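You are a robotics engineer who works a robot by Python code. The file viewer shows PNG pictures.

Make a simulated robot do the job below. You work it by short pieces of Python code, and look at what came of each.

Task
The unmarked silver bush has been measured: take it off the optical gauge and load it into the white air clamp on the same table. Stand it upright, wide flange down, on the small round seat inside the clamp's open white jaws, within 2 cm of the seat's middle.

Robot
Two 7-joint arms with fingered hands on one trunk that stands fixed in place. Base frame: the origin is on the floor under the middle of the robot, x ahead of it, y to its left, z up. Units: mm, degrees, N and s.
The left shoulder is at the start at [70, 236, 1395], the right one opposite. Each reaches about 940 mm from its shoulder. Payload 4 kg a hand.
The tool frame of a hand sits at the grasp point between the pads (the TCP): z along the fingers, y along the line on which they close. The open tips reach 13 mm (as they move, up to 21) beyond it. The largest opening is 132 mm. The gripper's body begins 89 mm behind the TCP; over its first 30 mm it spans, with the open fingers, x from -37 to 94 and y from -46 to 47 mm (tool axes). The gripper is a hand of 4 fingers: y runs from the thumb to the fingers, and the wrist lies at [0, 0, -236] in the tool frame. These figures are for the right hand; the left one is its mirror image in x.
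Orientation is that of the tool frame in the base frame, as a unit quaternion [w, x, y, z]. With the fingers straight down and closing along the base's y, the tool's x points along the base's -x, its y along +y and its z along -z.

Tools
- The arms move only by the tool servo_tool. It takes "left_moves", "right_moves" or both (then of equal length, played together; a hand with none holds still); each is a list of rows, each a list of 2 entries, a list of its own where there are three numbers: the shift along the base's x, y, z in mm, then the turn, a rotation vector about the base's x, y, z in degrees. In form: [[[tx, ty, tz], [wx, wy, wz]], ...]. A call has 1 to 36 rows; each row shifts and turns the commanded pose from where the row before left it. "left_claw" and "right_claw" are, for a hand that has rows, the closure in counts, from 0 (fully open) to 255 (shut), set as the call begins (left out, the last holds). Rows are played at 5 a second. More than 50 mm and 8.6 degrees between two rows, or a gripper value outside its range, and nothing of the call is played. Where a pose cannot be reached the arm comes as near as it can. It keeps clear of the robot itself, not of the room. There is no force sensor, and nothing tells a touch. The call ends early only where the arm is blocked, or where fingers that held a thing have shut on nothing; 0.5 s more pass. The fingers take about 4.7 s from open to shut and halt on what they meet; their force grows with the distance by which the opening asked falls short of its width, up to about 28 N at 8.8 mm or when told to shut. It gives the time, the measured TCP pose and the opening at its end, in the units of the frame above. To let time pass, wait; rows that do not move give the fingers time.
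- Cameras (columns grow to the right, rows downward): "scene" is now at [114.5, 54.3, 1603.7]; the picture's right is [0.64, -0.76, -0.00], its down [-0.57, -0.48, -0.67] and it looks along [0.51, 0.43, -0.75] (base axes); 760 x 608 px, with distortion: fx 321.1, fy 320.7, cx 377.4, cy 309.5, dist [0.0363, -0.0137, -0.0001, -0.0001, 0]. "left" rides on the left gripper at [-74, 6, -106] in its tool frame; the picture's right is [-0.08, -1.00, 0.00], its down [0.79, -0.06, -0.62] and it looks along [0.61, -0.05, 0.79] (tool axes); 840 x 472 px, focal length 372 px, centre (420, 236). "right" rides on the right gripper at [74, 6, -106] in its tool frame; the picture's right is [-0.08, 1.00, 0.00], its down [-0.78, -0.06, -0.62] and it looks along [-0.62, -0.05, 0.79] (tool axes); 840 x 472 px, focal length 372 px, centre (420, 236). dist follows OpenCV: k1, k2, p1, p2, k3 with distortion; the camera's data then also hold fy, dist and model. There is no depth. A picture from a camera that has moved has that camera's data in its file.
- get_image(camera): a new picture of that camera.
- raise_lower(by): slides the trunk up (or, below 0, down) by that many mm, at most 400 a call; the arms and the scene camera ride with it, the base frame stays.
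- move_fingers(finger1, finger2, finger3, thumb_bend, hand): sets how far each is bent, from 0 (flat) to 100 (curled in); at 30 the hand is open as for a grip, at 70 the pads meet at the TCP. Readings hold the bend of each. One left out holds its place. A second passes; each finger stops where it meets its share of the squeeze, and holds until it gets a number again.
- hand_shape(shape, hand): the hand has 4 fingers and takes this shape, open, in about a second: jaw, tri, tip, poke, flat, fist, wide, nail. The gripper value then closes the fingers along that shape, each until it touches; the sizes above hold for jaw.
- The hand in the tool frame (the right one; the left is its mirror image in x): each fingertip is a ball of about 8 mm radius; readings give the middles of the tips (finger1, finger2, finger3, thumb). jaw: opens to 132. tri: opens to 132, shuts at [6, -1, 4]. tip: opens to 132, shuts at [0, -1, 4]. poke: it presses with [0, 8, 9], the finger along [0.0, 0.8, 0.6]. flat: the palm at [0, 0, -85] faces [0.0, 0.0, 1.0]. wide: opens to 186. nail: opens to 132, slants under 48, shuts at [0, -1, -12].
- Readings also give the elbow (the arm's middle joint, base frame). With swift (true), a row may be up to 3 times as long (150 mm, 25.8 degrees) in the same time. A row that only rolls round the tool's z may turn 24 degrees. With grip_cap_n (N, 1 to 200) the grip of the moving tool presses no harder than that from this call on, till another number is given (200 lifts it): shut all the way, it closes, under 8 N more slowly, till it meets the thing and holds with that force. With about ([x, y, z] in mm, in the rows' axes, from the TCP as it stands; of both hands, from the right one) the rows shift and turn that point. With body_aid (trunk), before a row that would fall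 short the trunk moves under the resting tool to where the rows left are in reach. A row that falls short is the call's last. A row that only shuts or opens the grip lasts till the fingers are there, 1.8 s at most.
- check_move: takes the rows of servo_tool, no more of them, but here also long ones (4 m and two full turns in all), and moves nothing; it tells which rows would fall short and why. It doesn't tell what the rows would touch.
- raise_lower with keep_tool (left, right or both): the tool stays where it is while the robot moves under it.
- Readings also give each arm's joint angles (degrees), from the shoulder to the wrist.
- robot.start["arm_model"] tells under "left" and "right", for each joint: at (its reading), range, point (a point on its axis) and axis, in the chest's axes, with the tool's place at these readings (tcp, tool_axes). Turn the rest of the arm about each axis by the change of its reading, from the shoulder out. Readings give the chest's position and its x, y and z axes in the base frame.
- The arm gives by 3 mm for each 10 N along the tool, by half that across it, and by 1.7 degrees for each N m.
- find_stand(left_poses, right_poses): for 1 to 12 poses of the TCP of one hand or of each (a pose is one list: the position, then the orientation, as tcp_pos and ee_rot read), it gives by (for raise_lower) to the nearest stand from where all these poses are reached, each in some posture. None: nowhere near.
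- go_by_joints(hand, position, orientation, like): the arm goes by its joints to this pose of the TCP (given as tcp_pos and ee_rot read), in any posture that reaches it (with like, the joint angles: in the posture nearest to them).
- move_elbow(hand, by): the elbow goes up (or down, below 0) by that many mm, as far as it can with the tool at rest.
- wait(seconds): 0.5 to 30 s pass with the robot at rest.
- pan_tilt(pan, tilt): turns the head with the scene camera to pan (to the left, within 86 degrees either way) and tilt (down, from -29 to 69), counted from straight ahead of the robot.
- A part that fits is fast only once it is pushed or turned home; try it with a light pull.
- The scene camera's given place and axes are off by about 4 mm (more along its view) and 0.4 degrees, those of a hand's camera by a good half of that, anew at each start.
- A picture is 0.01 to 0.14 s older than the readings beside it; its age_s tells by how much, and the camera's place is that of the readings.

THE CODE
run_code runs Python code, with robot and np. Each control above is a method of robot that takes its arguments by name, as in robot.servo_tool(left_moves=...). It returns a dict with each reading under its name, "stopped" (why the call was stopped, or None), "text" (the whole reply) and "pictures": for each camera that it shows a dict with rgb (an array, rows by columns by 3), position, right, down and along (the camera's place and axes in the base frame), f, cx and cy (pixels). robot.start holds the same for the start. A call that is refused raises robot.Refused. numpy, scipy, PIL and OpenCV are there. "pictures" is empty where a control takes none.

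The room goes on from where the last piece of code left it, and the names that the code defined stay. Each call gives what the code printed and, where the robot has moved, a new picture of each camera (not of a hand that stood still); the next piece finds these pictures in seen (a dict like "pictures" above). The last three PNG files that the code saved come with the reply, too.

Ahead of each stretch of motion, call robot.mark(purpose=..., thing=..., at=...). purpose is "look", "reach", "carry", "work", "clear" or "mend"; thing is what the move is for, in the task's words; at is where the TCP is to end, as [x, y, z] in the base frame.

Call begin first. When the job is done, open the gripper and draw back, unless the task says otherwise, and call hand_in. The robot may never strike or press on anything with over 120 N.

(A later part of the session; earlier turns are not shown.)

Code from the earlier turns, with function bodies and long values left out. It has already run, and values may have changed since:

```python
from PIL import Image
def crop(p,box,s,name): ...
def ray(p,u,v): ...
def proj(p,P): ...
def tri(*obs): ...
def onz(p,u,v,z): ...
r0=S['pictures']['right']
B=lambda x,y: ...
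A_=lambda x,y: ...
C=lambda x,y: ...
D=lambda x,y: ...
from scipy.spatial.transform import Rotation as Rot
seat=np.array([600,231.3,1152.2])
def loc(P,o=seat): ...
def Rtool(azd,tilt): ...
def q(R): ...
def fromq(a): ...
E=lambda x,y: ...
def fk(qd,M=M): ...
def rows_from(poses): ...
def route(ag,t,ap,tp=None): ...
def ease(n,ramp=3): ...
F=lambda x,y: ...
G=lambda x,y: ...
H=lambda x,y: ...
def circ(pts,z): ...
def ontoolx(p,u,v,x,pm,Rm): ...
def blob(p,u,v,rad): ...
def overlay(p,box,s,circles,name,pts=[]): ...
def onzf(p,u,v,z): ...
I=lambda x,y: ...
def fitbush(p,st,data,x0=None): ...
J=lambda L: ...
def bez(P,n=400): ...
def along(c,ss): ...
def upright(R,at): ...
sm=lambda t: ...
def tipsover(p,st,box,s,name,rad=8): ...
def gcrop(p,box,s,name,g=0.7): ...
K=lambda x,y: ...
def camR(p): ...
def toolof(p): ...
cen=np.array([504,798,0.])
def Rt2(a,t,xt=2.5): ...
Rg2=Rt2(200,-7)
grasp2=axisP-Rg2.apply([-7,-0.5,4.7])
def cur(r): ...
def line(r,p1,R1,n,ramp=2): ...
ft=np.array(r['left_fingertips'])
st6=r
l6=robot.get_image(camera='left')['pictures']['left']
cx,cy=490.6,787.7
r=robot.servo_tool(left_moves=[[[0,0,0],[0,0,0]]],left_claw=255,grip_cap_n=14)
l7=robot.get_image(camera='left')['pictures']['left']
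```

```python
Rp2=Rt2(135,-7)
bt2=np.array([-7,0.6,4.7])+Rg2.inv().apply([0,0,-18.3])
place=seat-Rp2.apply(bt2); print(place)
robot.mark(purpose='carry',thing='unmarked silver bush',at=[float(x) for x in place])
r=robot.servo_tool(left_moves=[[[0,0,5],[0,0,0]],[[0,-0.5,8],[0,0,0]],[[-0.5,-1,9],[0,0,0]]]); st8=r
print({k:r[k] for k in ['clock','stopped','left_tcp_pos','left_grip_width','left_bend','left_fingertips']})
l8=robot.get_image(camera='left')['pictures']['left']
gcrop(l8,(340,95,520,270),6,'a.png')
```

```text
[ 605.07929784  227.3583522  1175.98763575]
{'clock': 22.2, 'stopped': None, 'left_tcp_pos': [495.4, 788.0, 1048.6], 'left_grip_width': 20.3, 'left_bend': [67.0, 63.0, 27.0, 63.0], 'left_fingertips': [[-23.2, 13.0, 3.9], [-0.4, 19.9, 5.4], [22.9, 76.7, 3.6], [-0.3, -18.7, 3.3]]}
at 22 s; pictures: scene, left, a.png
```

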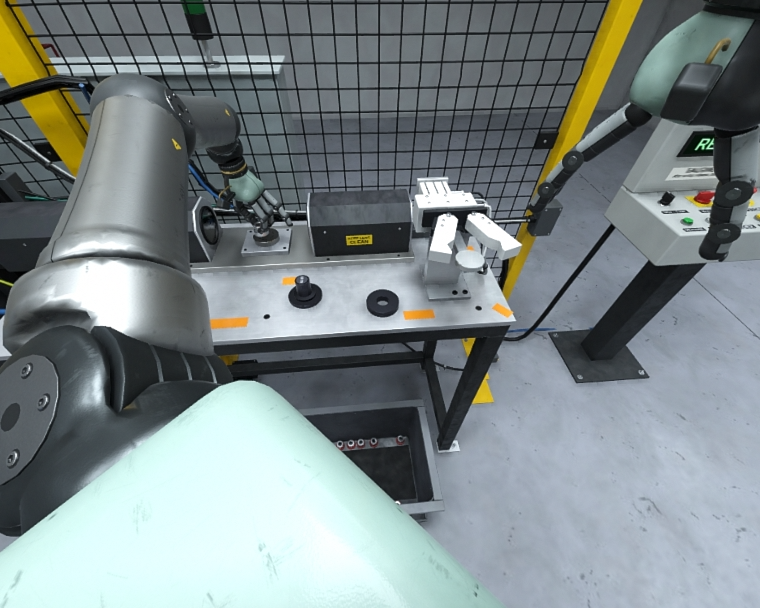

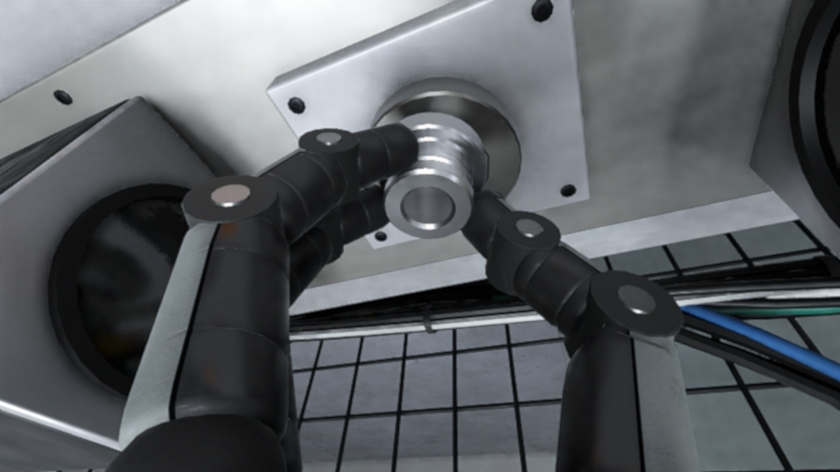

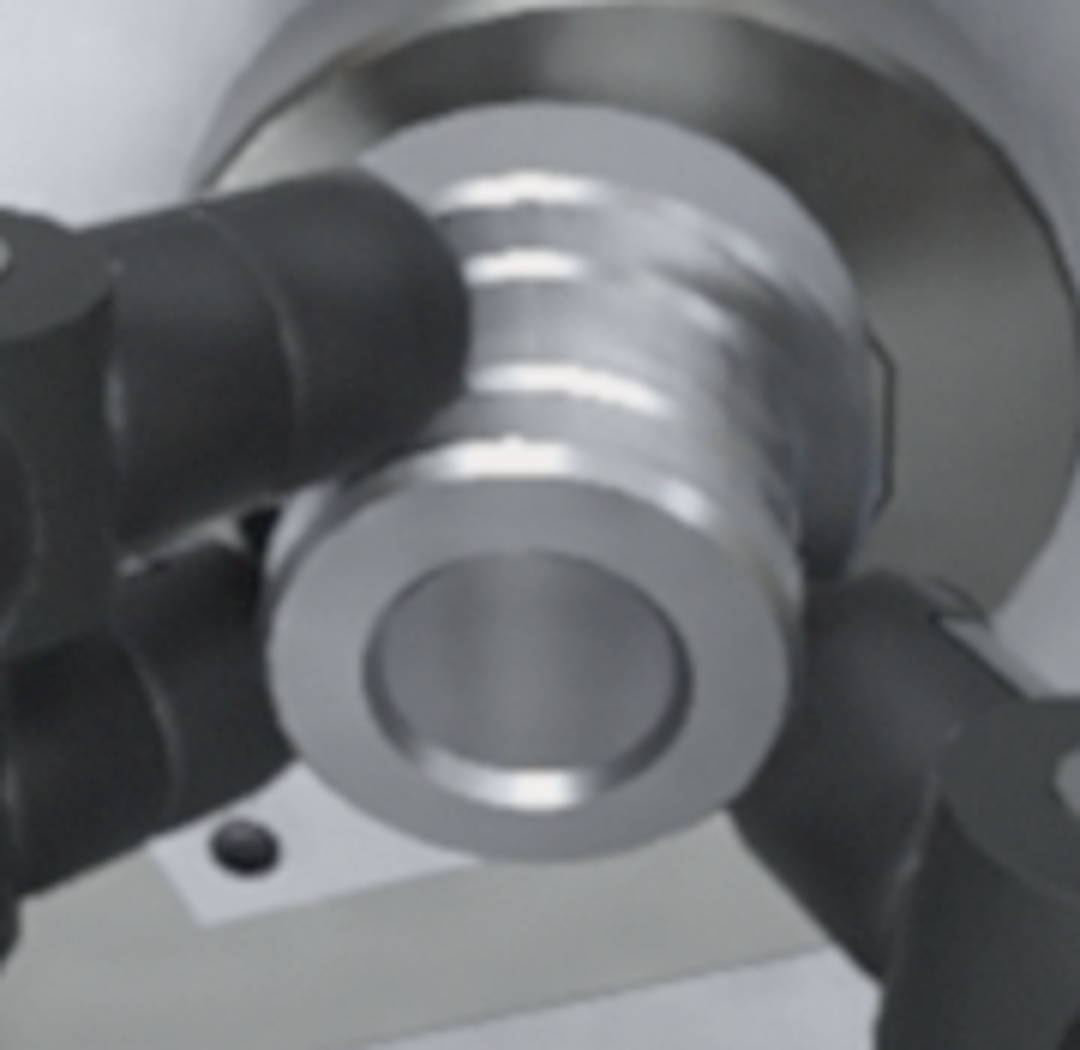

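```python
p0,R0=cur(st8); above=place+[0,0,52]
c=bez([p0,p0+[-10,-20,130],[470,700,1255],[540,420,1275],above+[-15,35,35],above])
ss=ease(23,4); P=along(c,ss); rv=(Rp2*R0.inv()).as_rotvec()
poses=[(p,Rot.from_rotvec(rv*sm((s-0.02)/0.96))*R0) for p,s in zip(P,ss)]
rows=rows_from(poses)
for p,R in poses: print(p.round(),'spare',loc(p+R.apply([23,85,13]),cen),'seat',loc(p))
ck=robot.check_move(left_moves=rows+[[[0,0,-56],[0,0,0]]])['text']; print(ck)
sp=[loc(p+R.apply([23,85,13]),cen) for p,R in poses]
if ck.startswith('every row') and not any(s[0]>115 and s[1]>-90 and s[2]<1135 for s in sp):
    r=robot.servo_tool(left_moves=rows); st9=r; print(r['text'])
    r9=robot.get_image(camera='right')['pictures']['right']; Image.fromarray(r9['rgb']).save('a.png')
```

```text
[ 495.  788. 1049.] spare [  88.4  -28.7 1042.5] seat [-465.9  322.1 -103.6]
[ 495.  787. 1056.] spare [  88.8  -30.  1050.1] seat [-465.5  320.8  -96. ]
[ 494.  784. 1071.] spare [  90.1  -33.1 1065.2] seat [-464.2  317.8  -81. ]
[ 492.  777. 1093.] spare [  93.   -39.5 1087.3] seat [-461.1  312.1  -58.8]
[ 490.  765. 1122.] spare [  99.9  -51.4 1115.5] seat [-453.9  302.1  -30.6]
[ 489.  746. 1150.] spare [ 112.2  -69.4 1144.1] seat [-440.7  287.5   -2. ]
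[ 490.  721. 1174.] spare [ 129.1  -91.  1168. ] seat [-422.6  270.4   22. ]
[ 492.  692. 1194.] spare [ 149.2 -114.9 1187.4] seat [-400.6  251.9   41.4]
[ 496.  661. 1209.] spare [ 171.1 -140.1 1202.9] seat [-376.2  232.8   56.9]
[ 501.  629. 1221.] spare [ 193.8 -165.7 1215.3] seat [-350.1  213.6   69.3]
[ 507.  597. 1231.] spare [ 216.9 -191.3 1225.1] seat [-323.   194.4   79.2]
[ 514.  564. 1239.] spare [ 240.1 -216.6 1233. ] seat [-295.   175.4   87. ]
[ 521.  530. 1245.] spare [ 263.2 -241.3 1239.1] seat [-266.5  156.7   93.2]
[ 528.  497. 1250.] spare [ 286.3 -265.2 1243.8] seat [-237.6  138.2   97.9]
[ 536.  463. 1254.] spare [ 309.5 -288.1 1247.2] seat [-208.3  119.9  101.4]
[ 545.  429. 1256.] spare [ 333.  -310.  1249.4] seat [-178.7  101.9  103.6]
[ 553.  396. 1257.] spare [ 357.  -330.8 1250.4] seat [-148.9   84.2  104.6]
[ 563.  362. 1257.] spare [ 381.8 -350.5 1250.2] seat [-118.9   66.8  104.4]
[ 572.  329. 1255.] spare [ 407.6 -369.2 1248.5] seat [-88.7  49.8 102.7]
[ 582.  296. 1251.] spare [ 434.5 -386.9 1244.9] seat [-58.5  33.2  99.1]
[ 591.  267. 1246.] spare [ 459.5 -401.6 1239.4] seat [-31.6  19.   93.7]
[ 598.  246. 1239.] spare [ 478.6 -411.8 1232.9] seat [-11.8   9.1  87.1]
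[ 603.  233. 1233.] spare [ 491.1 -417.7 1226.2] seat [ 0.7  3.2 80.4]
[ 605.  227. 1228.] spare [ 496.7 -420.1 1221.6] seat [ 6.4  0.8 75.8]
left hand would fall short: row 23 (row 23: joint 2, 5 at its end (1 is at the shoulder); short by 8.0 mm and 1.0 degrees; another posture of the arm reaches the last pose; with body_aid the robot looks for a place from which the rows are in reach)
left fingertips at the last pose, as now bent (base frame): [[582.0, 233.0, 1165.0], [593.0, 212.0, 1167.0], [569.0, 156.0, 1173.0], [620.0, 240.0, 1167.0]]
at 22 s; pictures: scene
```

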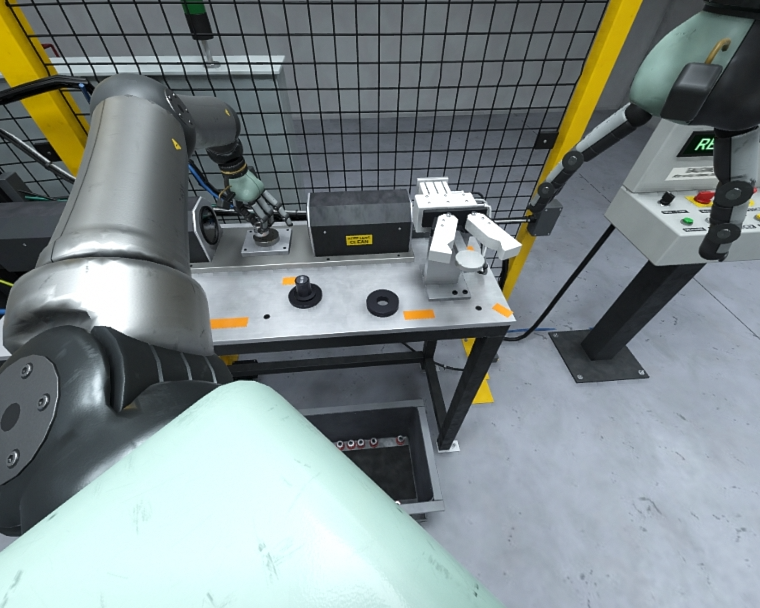

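```python
Rh=Rt2(135,-10); rv=(Rh*R0.inv()).as_rotvec()
poses=[(p,Rot.from_rotvec(rv*sm((s-0.02)/0.96))*R0) for p,s in zip(P,ss)]
rows=rows_from(poses)
ck=robot.check_move(left_moves=rows+rows_from([(above,Rh),(place+[0,0,10],Rp2),(place-[0,0,5],Rp2)]))['text']; print(ck)
if ck.startswith('every row'):
    r=robot.servo_tool(left_moves=rows); st9=r; print(r['text'])
    r9=robot.get_image(camera='right')['pictures']['right']; Image.fromarray(r9['rgb']).save('a.png')
```

```text
every row is in reach
left fingertips at the last pose, as now bent (base frame): [[582.0, 233.0, 1164.0], [593.0, 212.0, 1166.0], [569.0, 156.0, 1172.0], [620.0, 240.0, 1166.0]]
clock: 27.8
left_tcp_pos: [609.0, 225.8, 1227.8]
left_ee_rot: [0.054, 0.92, -0.381, 0.071]
left_grip_width: 19.4
left_shape: tri
left_bend: [67.0, 63.0, 27.0, 63.0]
left_fingertips: [[-23.3, 12.9, 4.4], [-0.4, 19.9, 5.4], [22.9, 76.7, 3.6], [-0.3, -18.7, 3.3]]
left_joint angles: [-49.1, 146.4, 57.1, 85.6, -73.4, 35.5, 5.3]
left_elbow: [309.5, 406.5, 1529.1]
right_tcp_pos: [484.0, 47.6, 1371.5]
right_ee_rot: [-0.002, 0.0, 1.0, -0.001]
right_grip_width: 131.9
right_shape: jaw
right_bend: [30.0, 30.0, 30.0, 30.0]
right_fingertips: [[23.4, 73.7, 4.7], [0.6, 73.7, 4.3], [-22.5, 73.6, 5.3], [-0.5, -73.9, 4.7]]
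right_joint angles: [149.0, -8.2, -119.4, 69.7, -83.7, 66.9, 65.1]
right_elbow: [259.0, -159.8, 1625.8]
left joints allow a turn about the tool's z of: [170.0, -170.0]
trunk travel left (down, up): [-820.0, 120.0]
chest position: [4.4, 1.9, 1340.6]
chest axes: [[1.0, 0.0, -0.0039], [0.0, 1.0, -0.0013], [0.0039, 0.0013, 1.0]]
head pan, tilt: [40.2, 48.0]
at 28 s; pictures: scene, left, a.png
```

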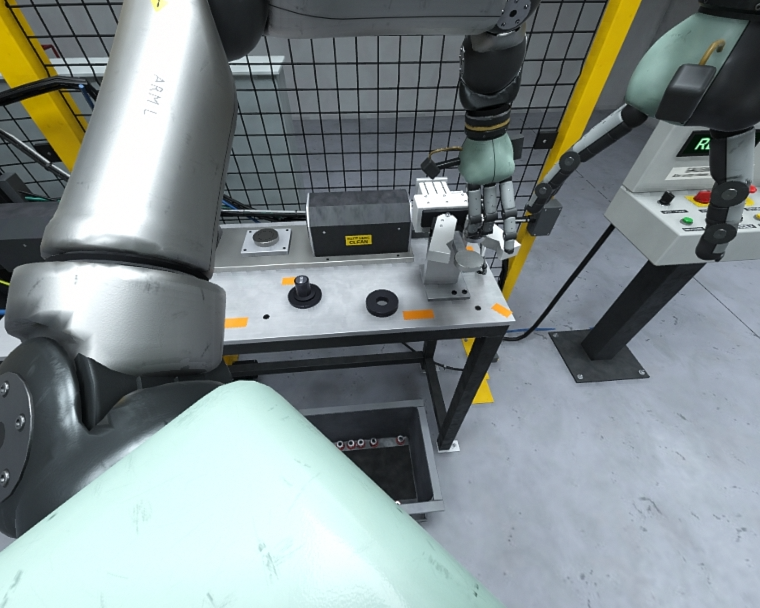

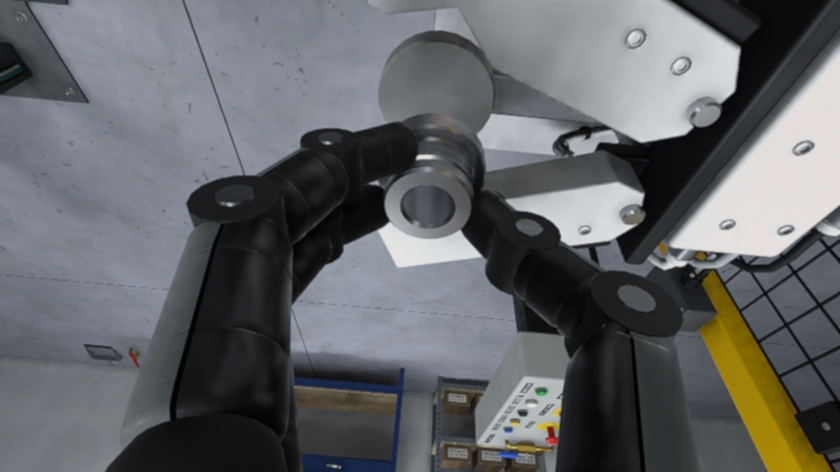

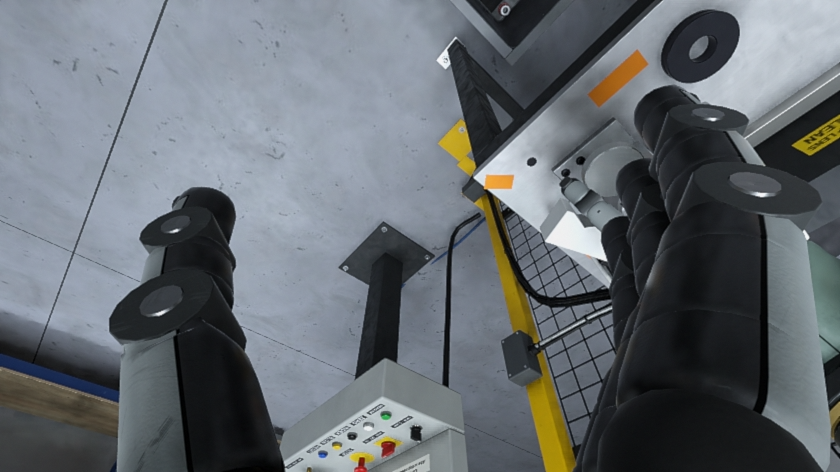

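```python
l9=robot.get_image(camera='left')['pictures']['left']; s9=robot.get_image(camera='scene')['pictures']['scene']
print(toolof(l9)[0],toolof(seen['left'])[0])
gcrop(l9,(360,0,520,150),7,'a.png')
gcrop(s9,(420,200,530,290),10,'b.png')
overlay(r0,(555,110,635,190),12,[(seat,27,'red')],'c.png',[seat])
```

```text
[ 608.64077593  227.27559361 1226.77086593] [ 608.64077593  227.27559361 1226.77086593]
at 28 s; pictures: a.png, b.png, c.png
```

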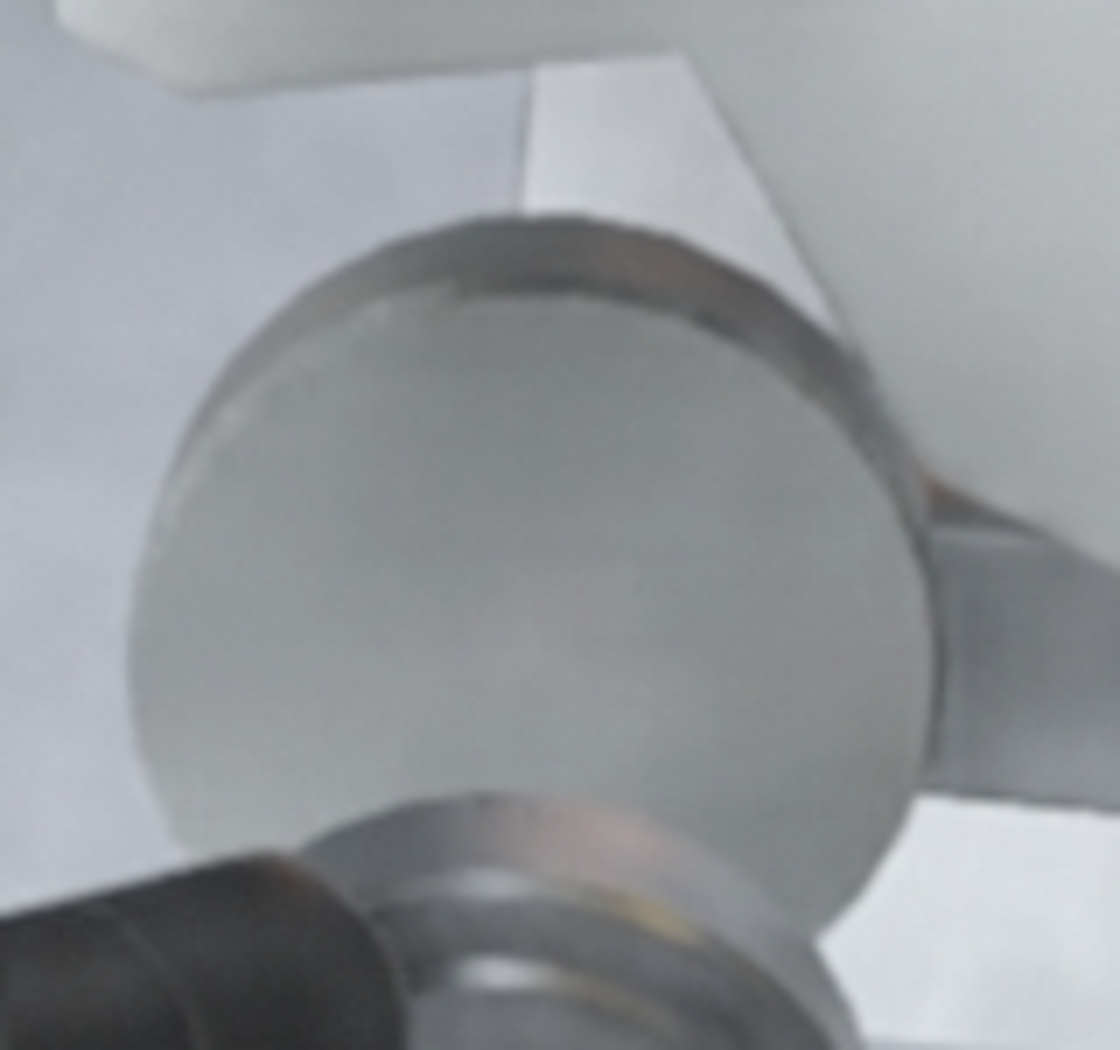

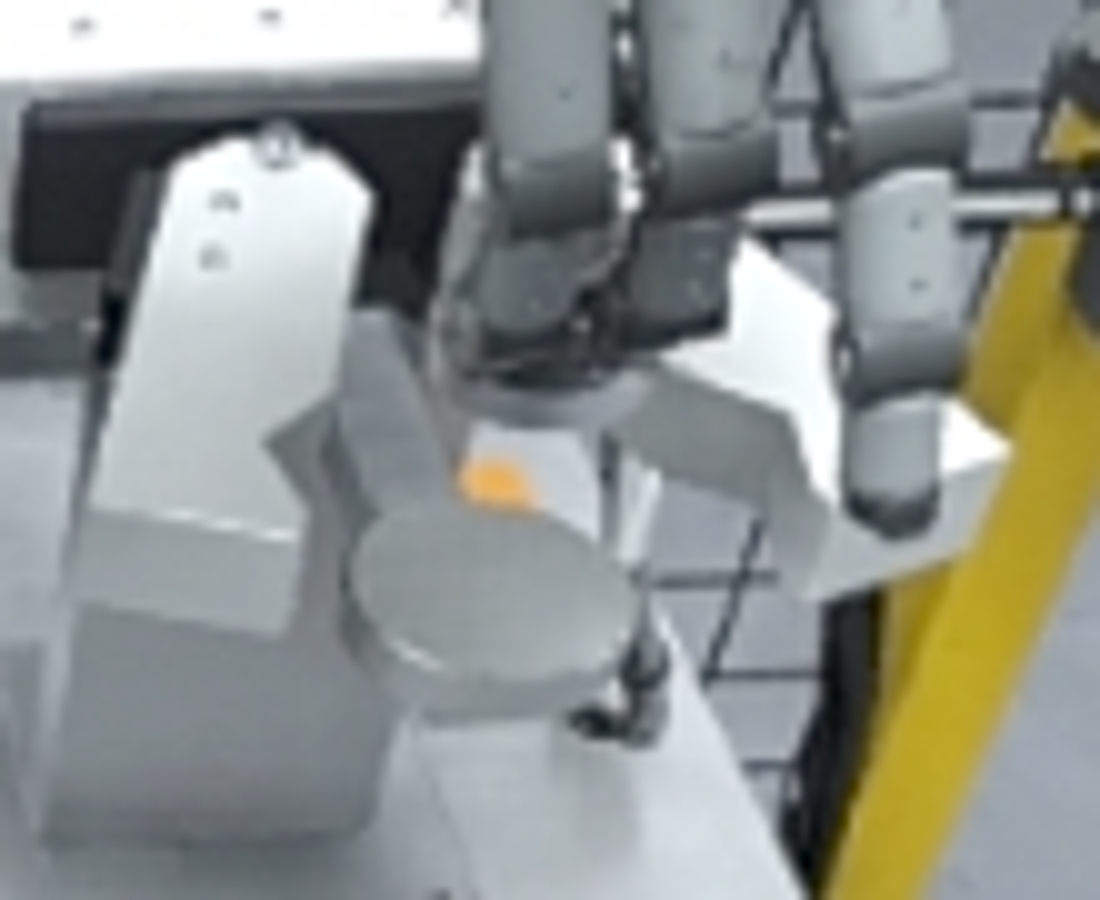

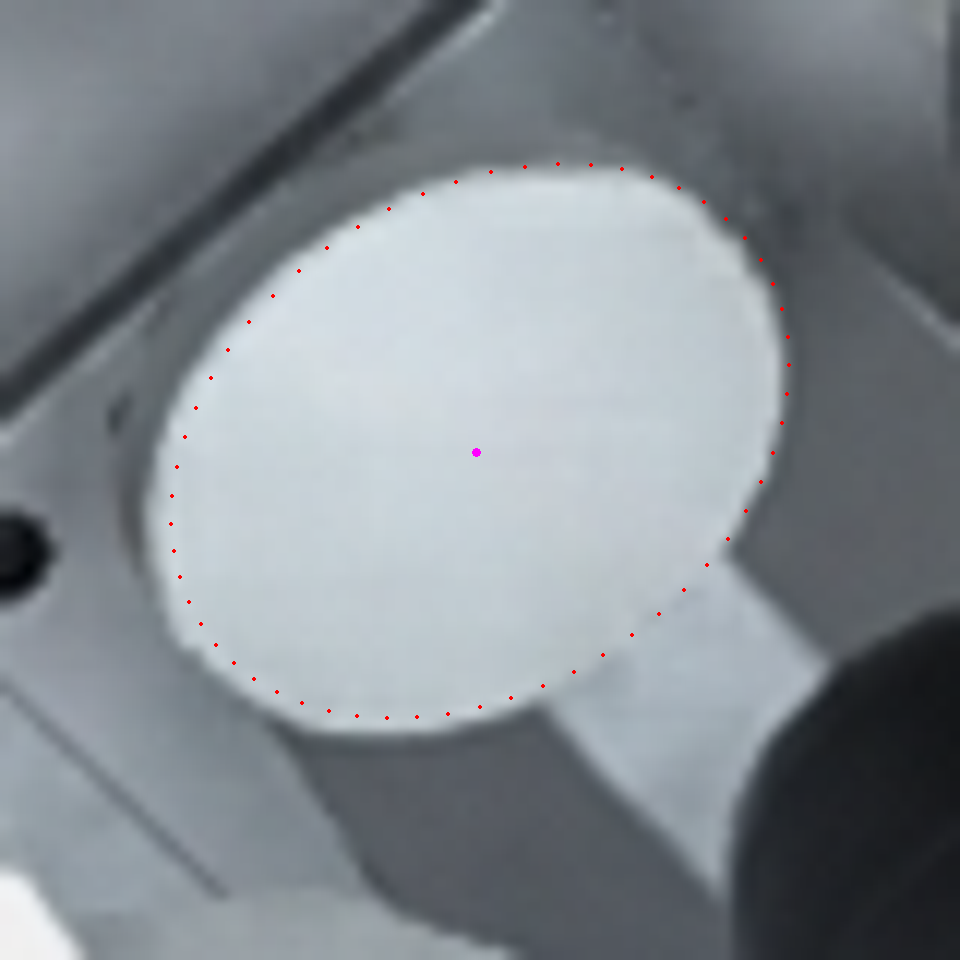

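```python
e9=[(l9,360+x/7,y/7) for x,y in [(130,660),(165,520),(240,405),(370,318),(540,292),(700,325),(820,410),(905,540),(932,660),(912,800),(830,935),(175,845)]]
e0=[(r0,555+x/12,110+y/12) for x,y in [(148,530),(200,365),(330,240),(560,168),(700,205),(783,360),(740,525),(540,705),(380,735),(200,660)]]
es=[(s9,420+x/10,200+y/10) for x,y in [(352,570),(385,640),(500,682),(600,665),(640,610),(600,540),(520,508),(385,515)]]
for z in (1144,1148,1152,1156): print(z,circ(e9,z),circ(e0,z),circ(es,z))
print('jaw tip',tri((l9,397,268),C(207,840)),tri((l9,397,268),(s9,521,245)))
print('L notch',tri((l9,360+683/7,52/7),(s9,446.5,244)))
print('L pivot',tri((l9,706,113),(s9,448,214.3)))
```

```text
1144 (array([612.4, 227.3,  28.5]), np.float64(0.42)) (array([605.1, 234.1,  28.5]), np.float64(0.47)) (array([610.7, 235.3,  27.9]), np.float64(0.96))
1148 (array([610.9, 228.8,  27.9]), np.float64(0.39)) (array([603.1, 232.3,  28.2]), np.float64(0.44)) (array([605.8, 233.5,  27.6]), np.float64(0.91))
1152 (array([609.3, 230.2,  27.2]), np.float64(0.35)) (array([601.1, 230.5,  27.9]), np.float64(0.46)) (array([600.9, 231.7,  27.4]), np.float64(0.95))
1156 (array([607.7, 231.6,  26.5]), np.float64(0.37)) (array([599.1, 228.7,  27.6]), np.float64(0.44)) (array([596. , 229.9,  27.1]), np.float64(0.94))
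jaw tip (array([ 657.1,  161.8, 1187. ]), [3.3, 3.3]) (array([ 657.4,  163.6, 1187.4]), [2.9, 2.9])
L notch (array([ 574.5,  269.5, 1184.5]), [2.3, 2.3])
L pivot (array([ 658.1,  318.7, 1187.8]), [2.7, 2.7])
at 28 s; pictures: none, as the robot has not moved
```

```python
tipsover(s9,st9,(460,210,530,270),14,'a.png')
tipsover(r9,st9,(545,160,625,240),12,'b.png')
tipsover(l9,st9,(330,100,520,270),5,'c.png')
```

```text
at 28 s; pictures: a.png, b.png, c.png
```

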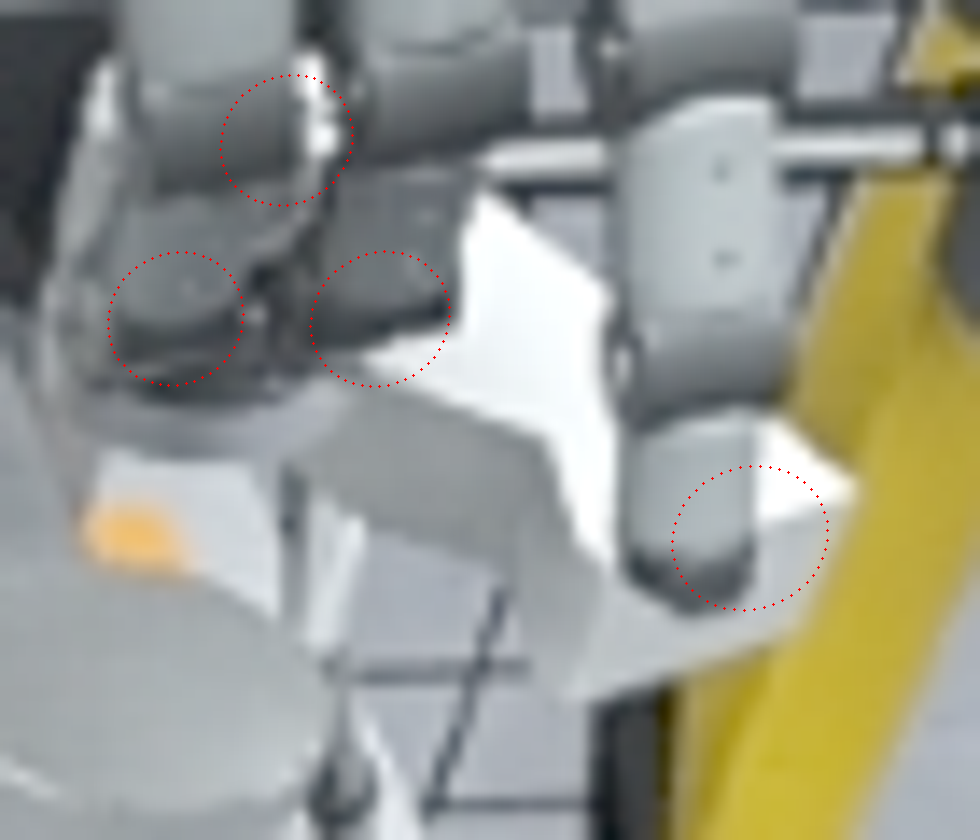

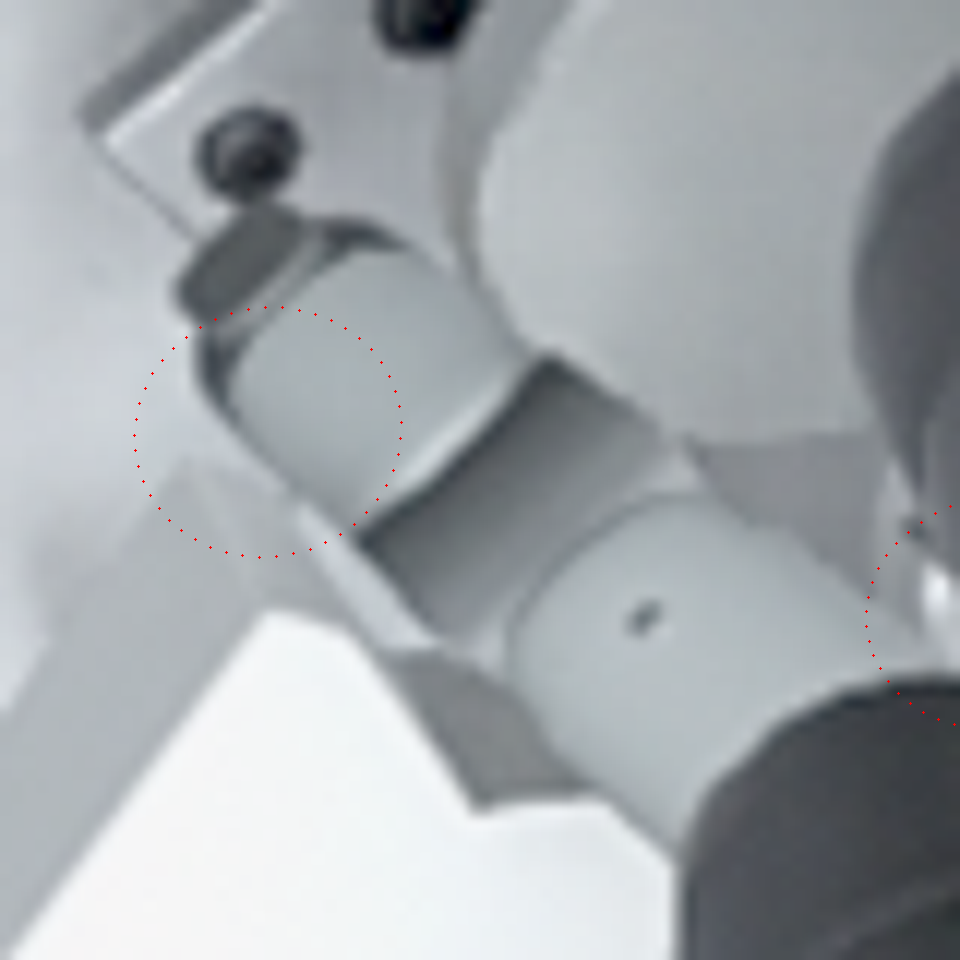

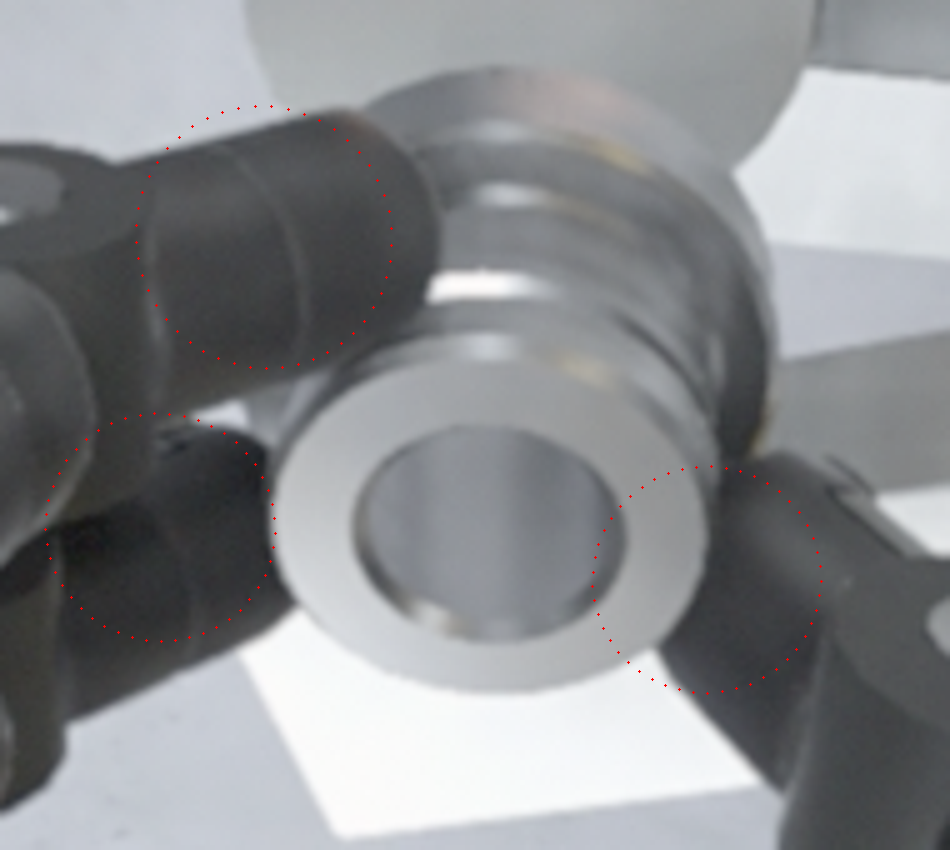

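```python
def shifted(p,du,dv,Pref):
    p=dict(p); z=(Pref-p['position'])@p['along']; p['position']=p['position']-(du*p['right']+dv*p['down'])*z/p['f']; return p
p9,R9=cur(st9); f3=p9+R9.apply(st9['left_fingertips'][2]); f1=p9+R9.apply(st9['left_fingertips'][0])
l9c=shifted(l9,9.5,0,f1); s9c=shifted(s9,-4.5,0.3,f3); r9c=shifted(r9,5,-7,f3)
r0c=dict(r0); r0c['position']=r0['position']+r9c['position']-r9['position']
rep=lambda E,p:[(p,u,v) for _,u,v in E]
for z in (1144,1148,1152,1156): print(z,circ(rep(e9,l9c),z)[0],circ(rep(e0,r0c),z)[0],circ(rep(es,s9c),z)[0])
print('bush base now',p9+R9.apply(bt2))
```

```text
1144 [610.5 225.1  28.5] [610.8 231.5  28.7] [615.9 230.2  27.9]
1148 [609.  226.5  27.9] [608.8 229.7  28.4] [611.  228.4  27.7]
1152 [607.4 227.9  27.2] [606.8 227.8  28.1] [606.2 226.6  27.4]
1156 [605.8 229.3  26.6] [604.7 226.   27.8] [601.3 224.8  27.1]
bush base now [ 604.72580703  228.83063554 1203.72233419]
at 28 s; pictures: none, as the robot has not moved
```

```python
seat2=np.array([607.2,227.7,1151.3]); place=seat2-Rp2.apply(bt2); print(place)
rv=(Rp2*R9.inv()).as_rotvec()
zs=np.array([0,.12,.34,.58,.78,.91,.97,1]); ps=[]
for s in zs:
    k=sm(s/0.8); ps.append((np.r_[p9[:2]+(place[:2]-p9[:2])*k,p9[2]+(place[2]-p9[2])*s],Rot.from_rotvec(rv*min(1,s/0.91))*R9))
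rows=rows_from(ps); ck=robot.check_move(left_moves=rows)['text']; print(ck)
if ck.startswith('every row'):
    robot.mark(purpose='carry',thing='unmarked silver bush',at=[float(x) for x in place])
    r=robot.servo_tool(left_moves=rows); st10=r
    print({k:r[k] for k in ['clock','stopped','left_tcp_pos','left_ee_rot','left_grip_width','left_fingertips','left_joint angles']})
    l10=robot.get_image(camera='left')['pictures']['left']; s10=robot.get_image(camera='scene')['pictures']['scene']; r10=robot.get_image(camera='right')['pictures']['right']
    gcrop(l10,(330,60,540,270),5,'a.png'); gcrop(s10,(430,215,520,295),12,'b.png'); gcrop(r10,(540,110,660,230),8,'c.png')
```

```text
[ 612.27929784  223.7583522  1175.08763575]
every row is in reach
left fingertips at the last pose, as now bent (base frame): [[585.0, 231.0, 1167.0], [596.0, 210.0, 1170.0], [572.0, 154.0, 1176.0], [624.0, 238.0, 1170.0]]
{'clock': 29.4, 'stopped': None, 'left_tcp_pos': [609.3, 225.9, 1176.0], 'left_ee_rot': [0.04, 0.922, -0.382, 0.051], 'left_grip_width': 20.6, 'left_fingertips': [[-23.2, 13.0, 4.3], [-0.4, 19.9, 5.4], [22.9, 76.7, 3.6], [0.2, -19.3, 3.0]], 'left_joint angles': [-58.0, 146.1, 63.2, 84.6, -76.9, 28.3, 4.5]}
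at 29 s; pictures: scene, left, a.png, b.png, c.png
```

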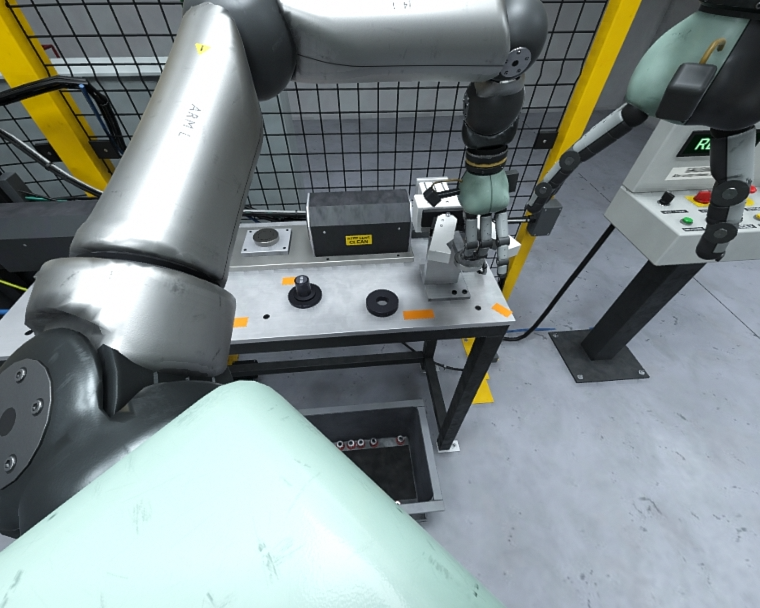

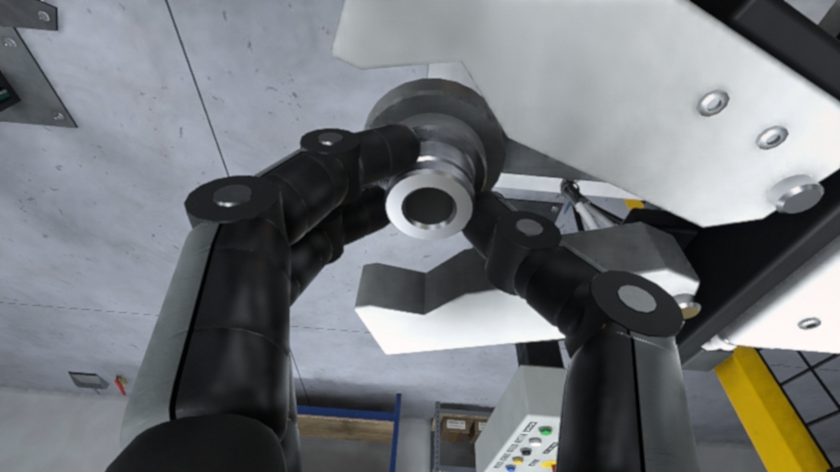

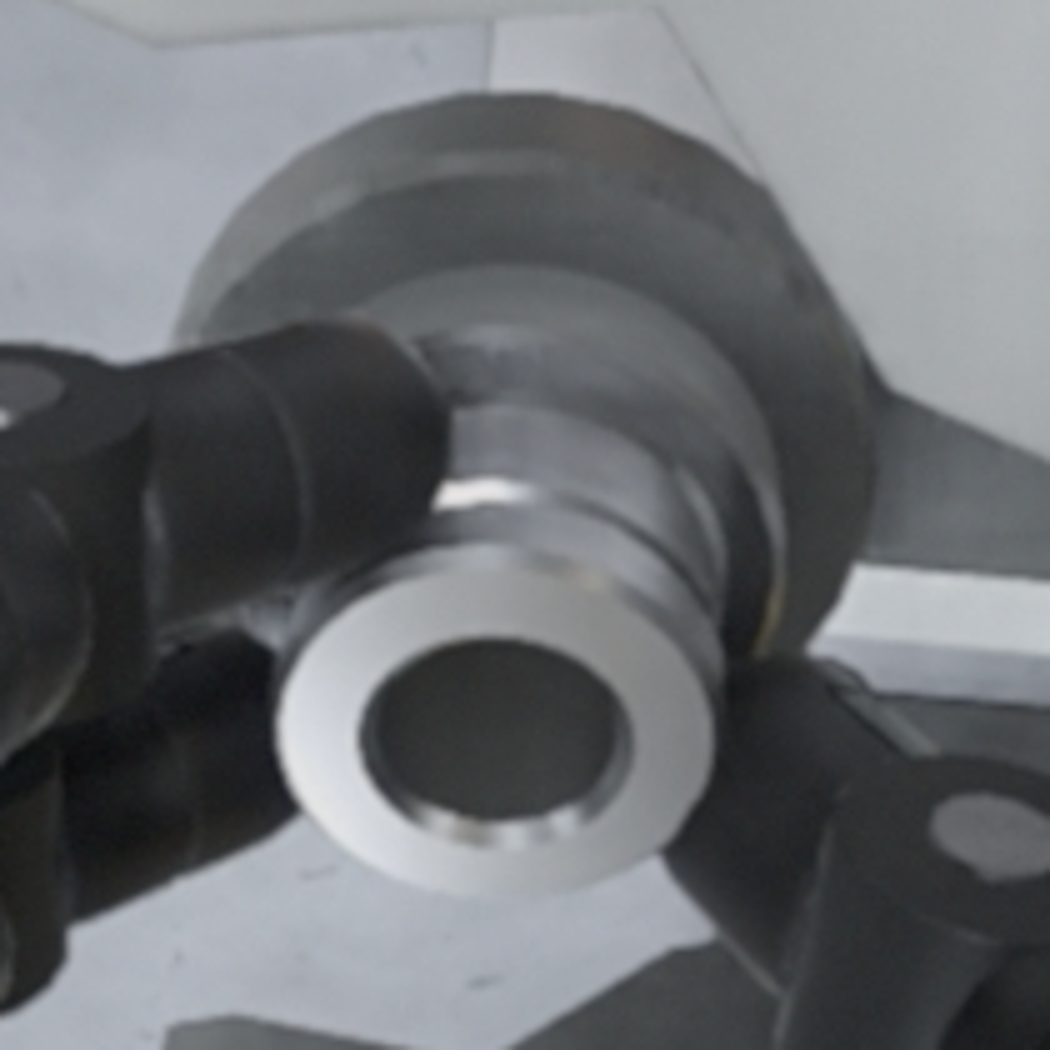

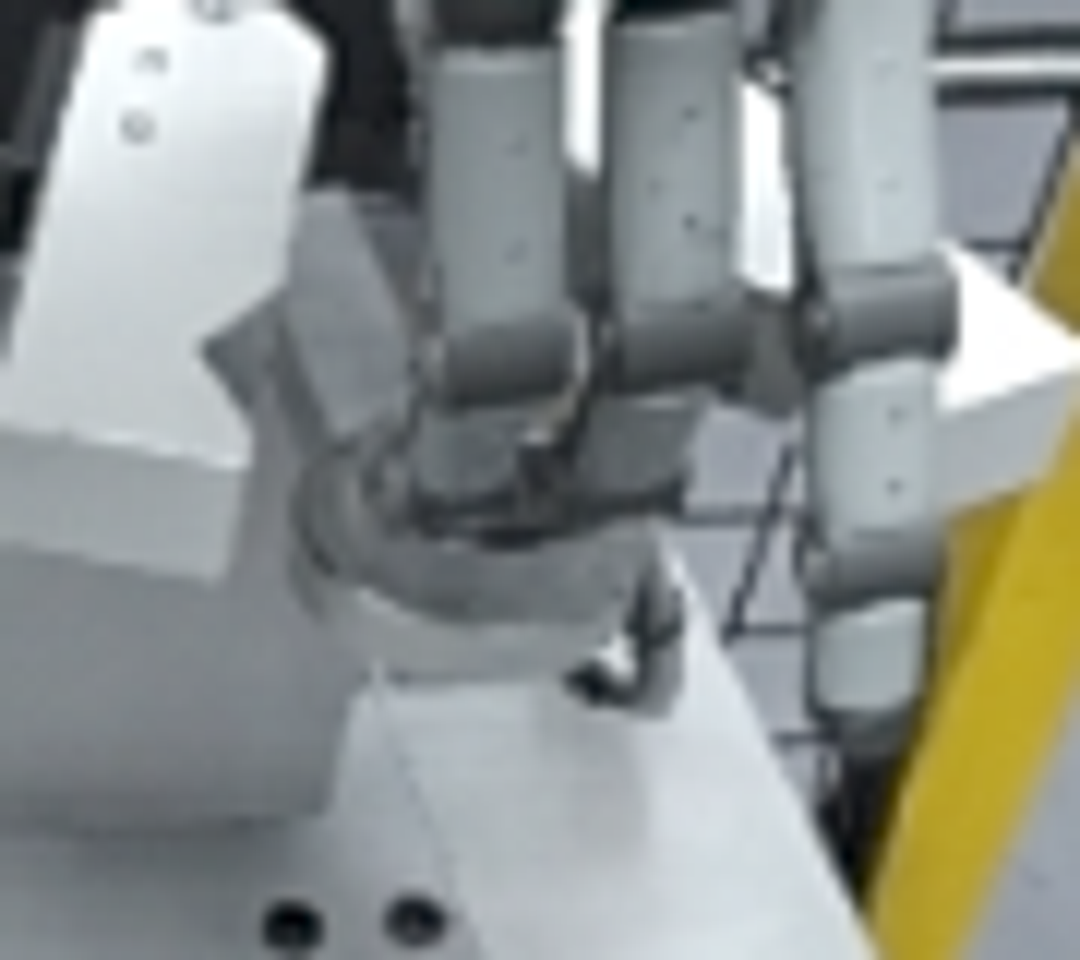

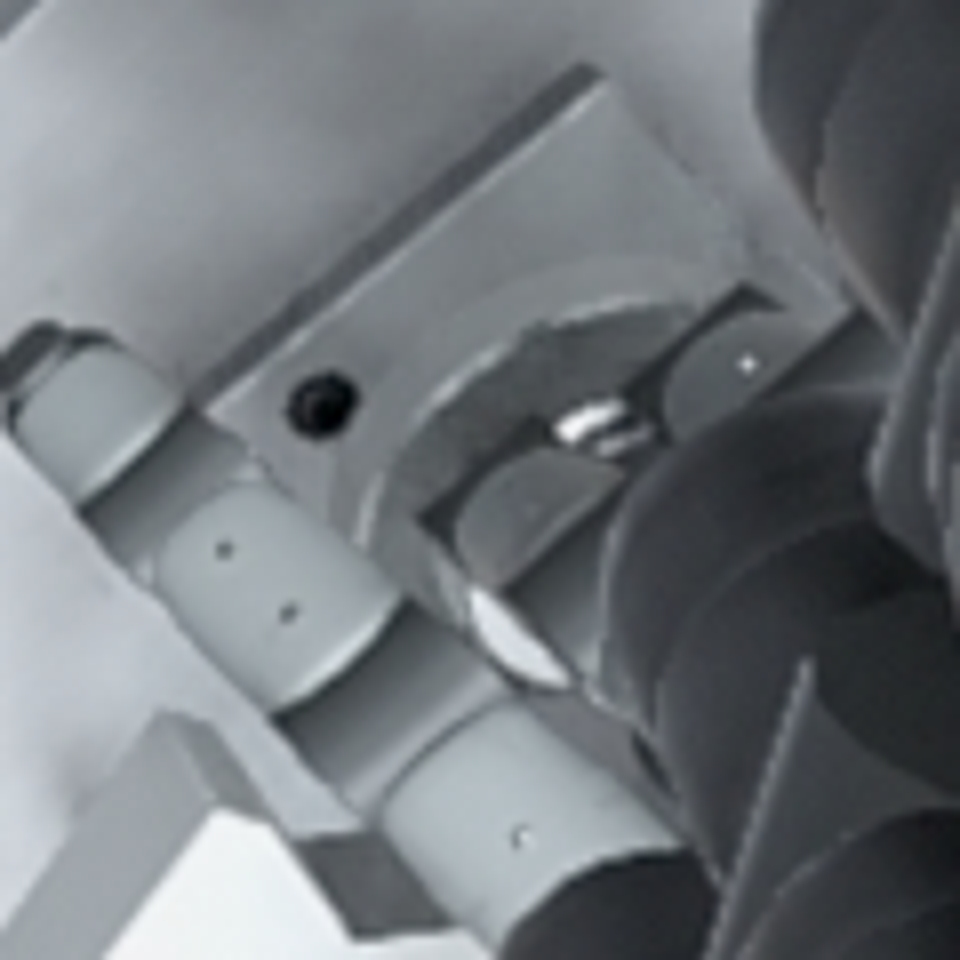

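```python
Q=lambda L:[(l10,330+x/5,60+y/5) for x,y in L]
se=Q([(205,335),(290,235),(400,185),(520,170),(650,192),(790,278),(850,370),(872,470),(857,560),(815,640)])
bb=Q([(360,310),(430,275),(515,265),(620,287),(705,340),(762,420)])
tp=Q([(278,735),(340,622),(495,568),(650,625),(712,740),(662,848),(495,898),(340,848)])
for z in (1148,1150,1152,1154): print(z,'seat',circ(se,z)[0],circ(e9,z)[0],'foot',circ(bb,z)[0],'top',circ(tp,z+28)[0])
for n,a,b in [('notch',(457.6,7.4),(461.5,61.5)),('screw1',(636,38),(713,103)),('screw2',(681,66),(772,137)),('tip',(397,268),(386,354))]:
    print(n,tri((l9,*a),(l10,*b)))
print(toolof(l10)[0])
```

```text
1148 seat [610.6 228.5  27.6] [610.9 228.8  27.9] foot [610.4 228.4  20.4] top [610.4 227.7  14.7]
1150 seat [609.6 229.3  27.2] [610.1 229.5  27.5] foot [609.2 229.4  20. ] top [609.1 228.9  14.4]
1152 seat [608.6 230.2  26.7] [609.3 230.2  27.2] foot [608.2 230.3  19.6] top [607.9 230.   14.2]
1154 seat [607.6 231.2  26.3] [608.5 230.9  26.9] foot [607.3 231.1  19.4] top [606.5 231.2  13.8]
notch (array([ 576.7,  266.6, 1181.2]), [0.5, 0.5])
screw1 (array([ 620.2,  306.6, 1185.3]), [0.2, 0.2])
screw2 (array([ 638.4,  315.2, 1185.8]), [0.1, 0.1])
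tip (array([ 660.7,  160.3, 1187.3]), [0.5, 0.5])
[ 610.06890965  224.54999656 1176.43518124]
at 29 s; pictures: none, as the robot has not moved
```

```python
gcrop(l10,(320,240,520,370),5,'a.png',1)
a=np.hstack([p['rgb'][105:250,370:495] for p in (l8,l9,l10)]); Image.fromarray(a).resize((a.shape[1]*4,a.shape[0]*4),Image.BICUBIC).save('b.png')
for zt in (1184.5,1185.5,1186.5):
    Ln=onzf(l10,461.5,61.5,zt); Rn_=onzf(l10,424,313,zt); Lt=onzf(l10,333,52,zt); Rt=onzf(l10,355,309,zt)
    print(zt,loc((Ln+Rn_)/2,seat2),loc((Lt+Rt)/2,seat2))
for z in (1146,1148,1150,1152,1154): print(z,loc(np.r_[circ(se,z)[0][:2],z],seat2))
```

```text
1184.5 [ 1.1  5.1 33.2] [  1.9 -24.   33.2]
1185.5 [ 0.2  5.  34.2] [  1.  -23.7  34.2]
1186.5 [-0.7  4.9 35.2] [  0.  -23.5  35.2]
1146 [ 3.2  3.  -5.3]
1148 [ 1.9  3.  -3.3]
1150 [ 0.6  2.8 -1.3]
1152 [-0.8  2.8  0.7]
1154 [-2.2  2.8  2.7]
at 29 s; pictures: a.png, b.png
```

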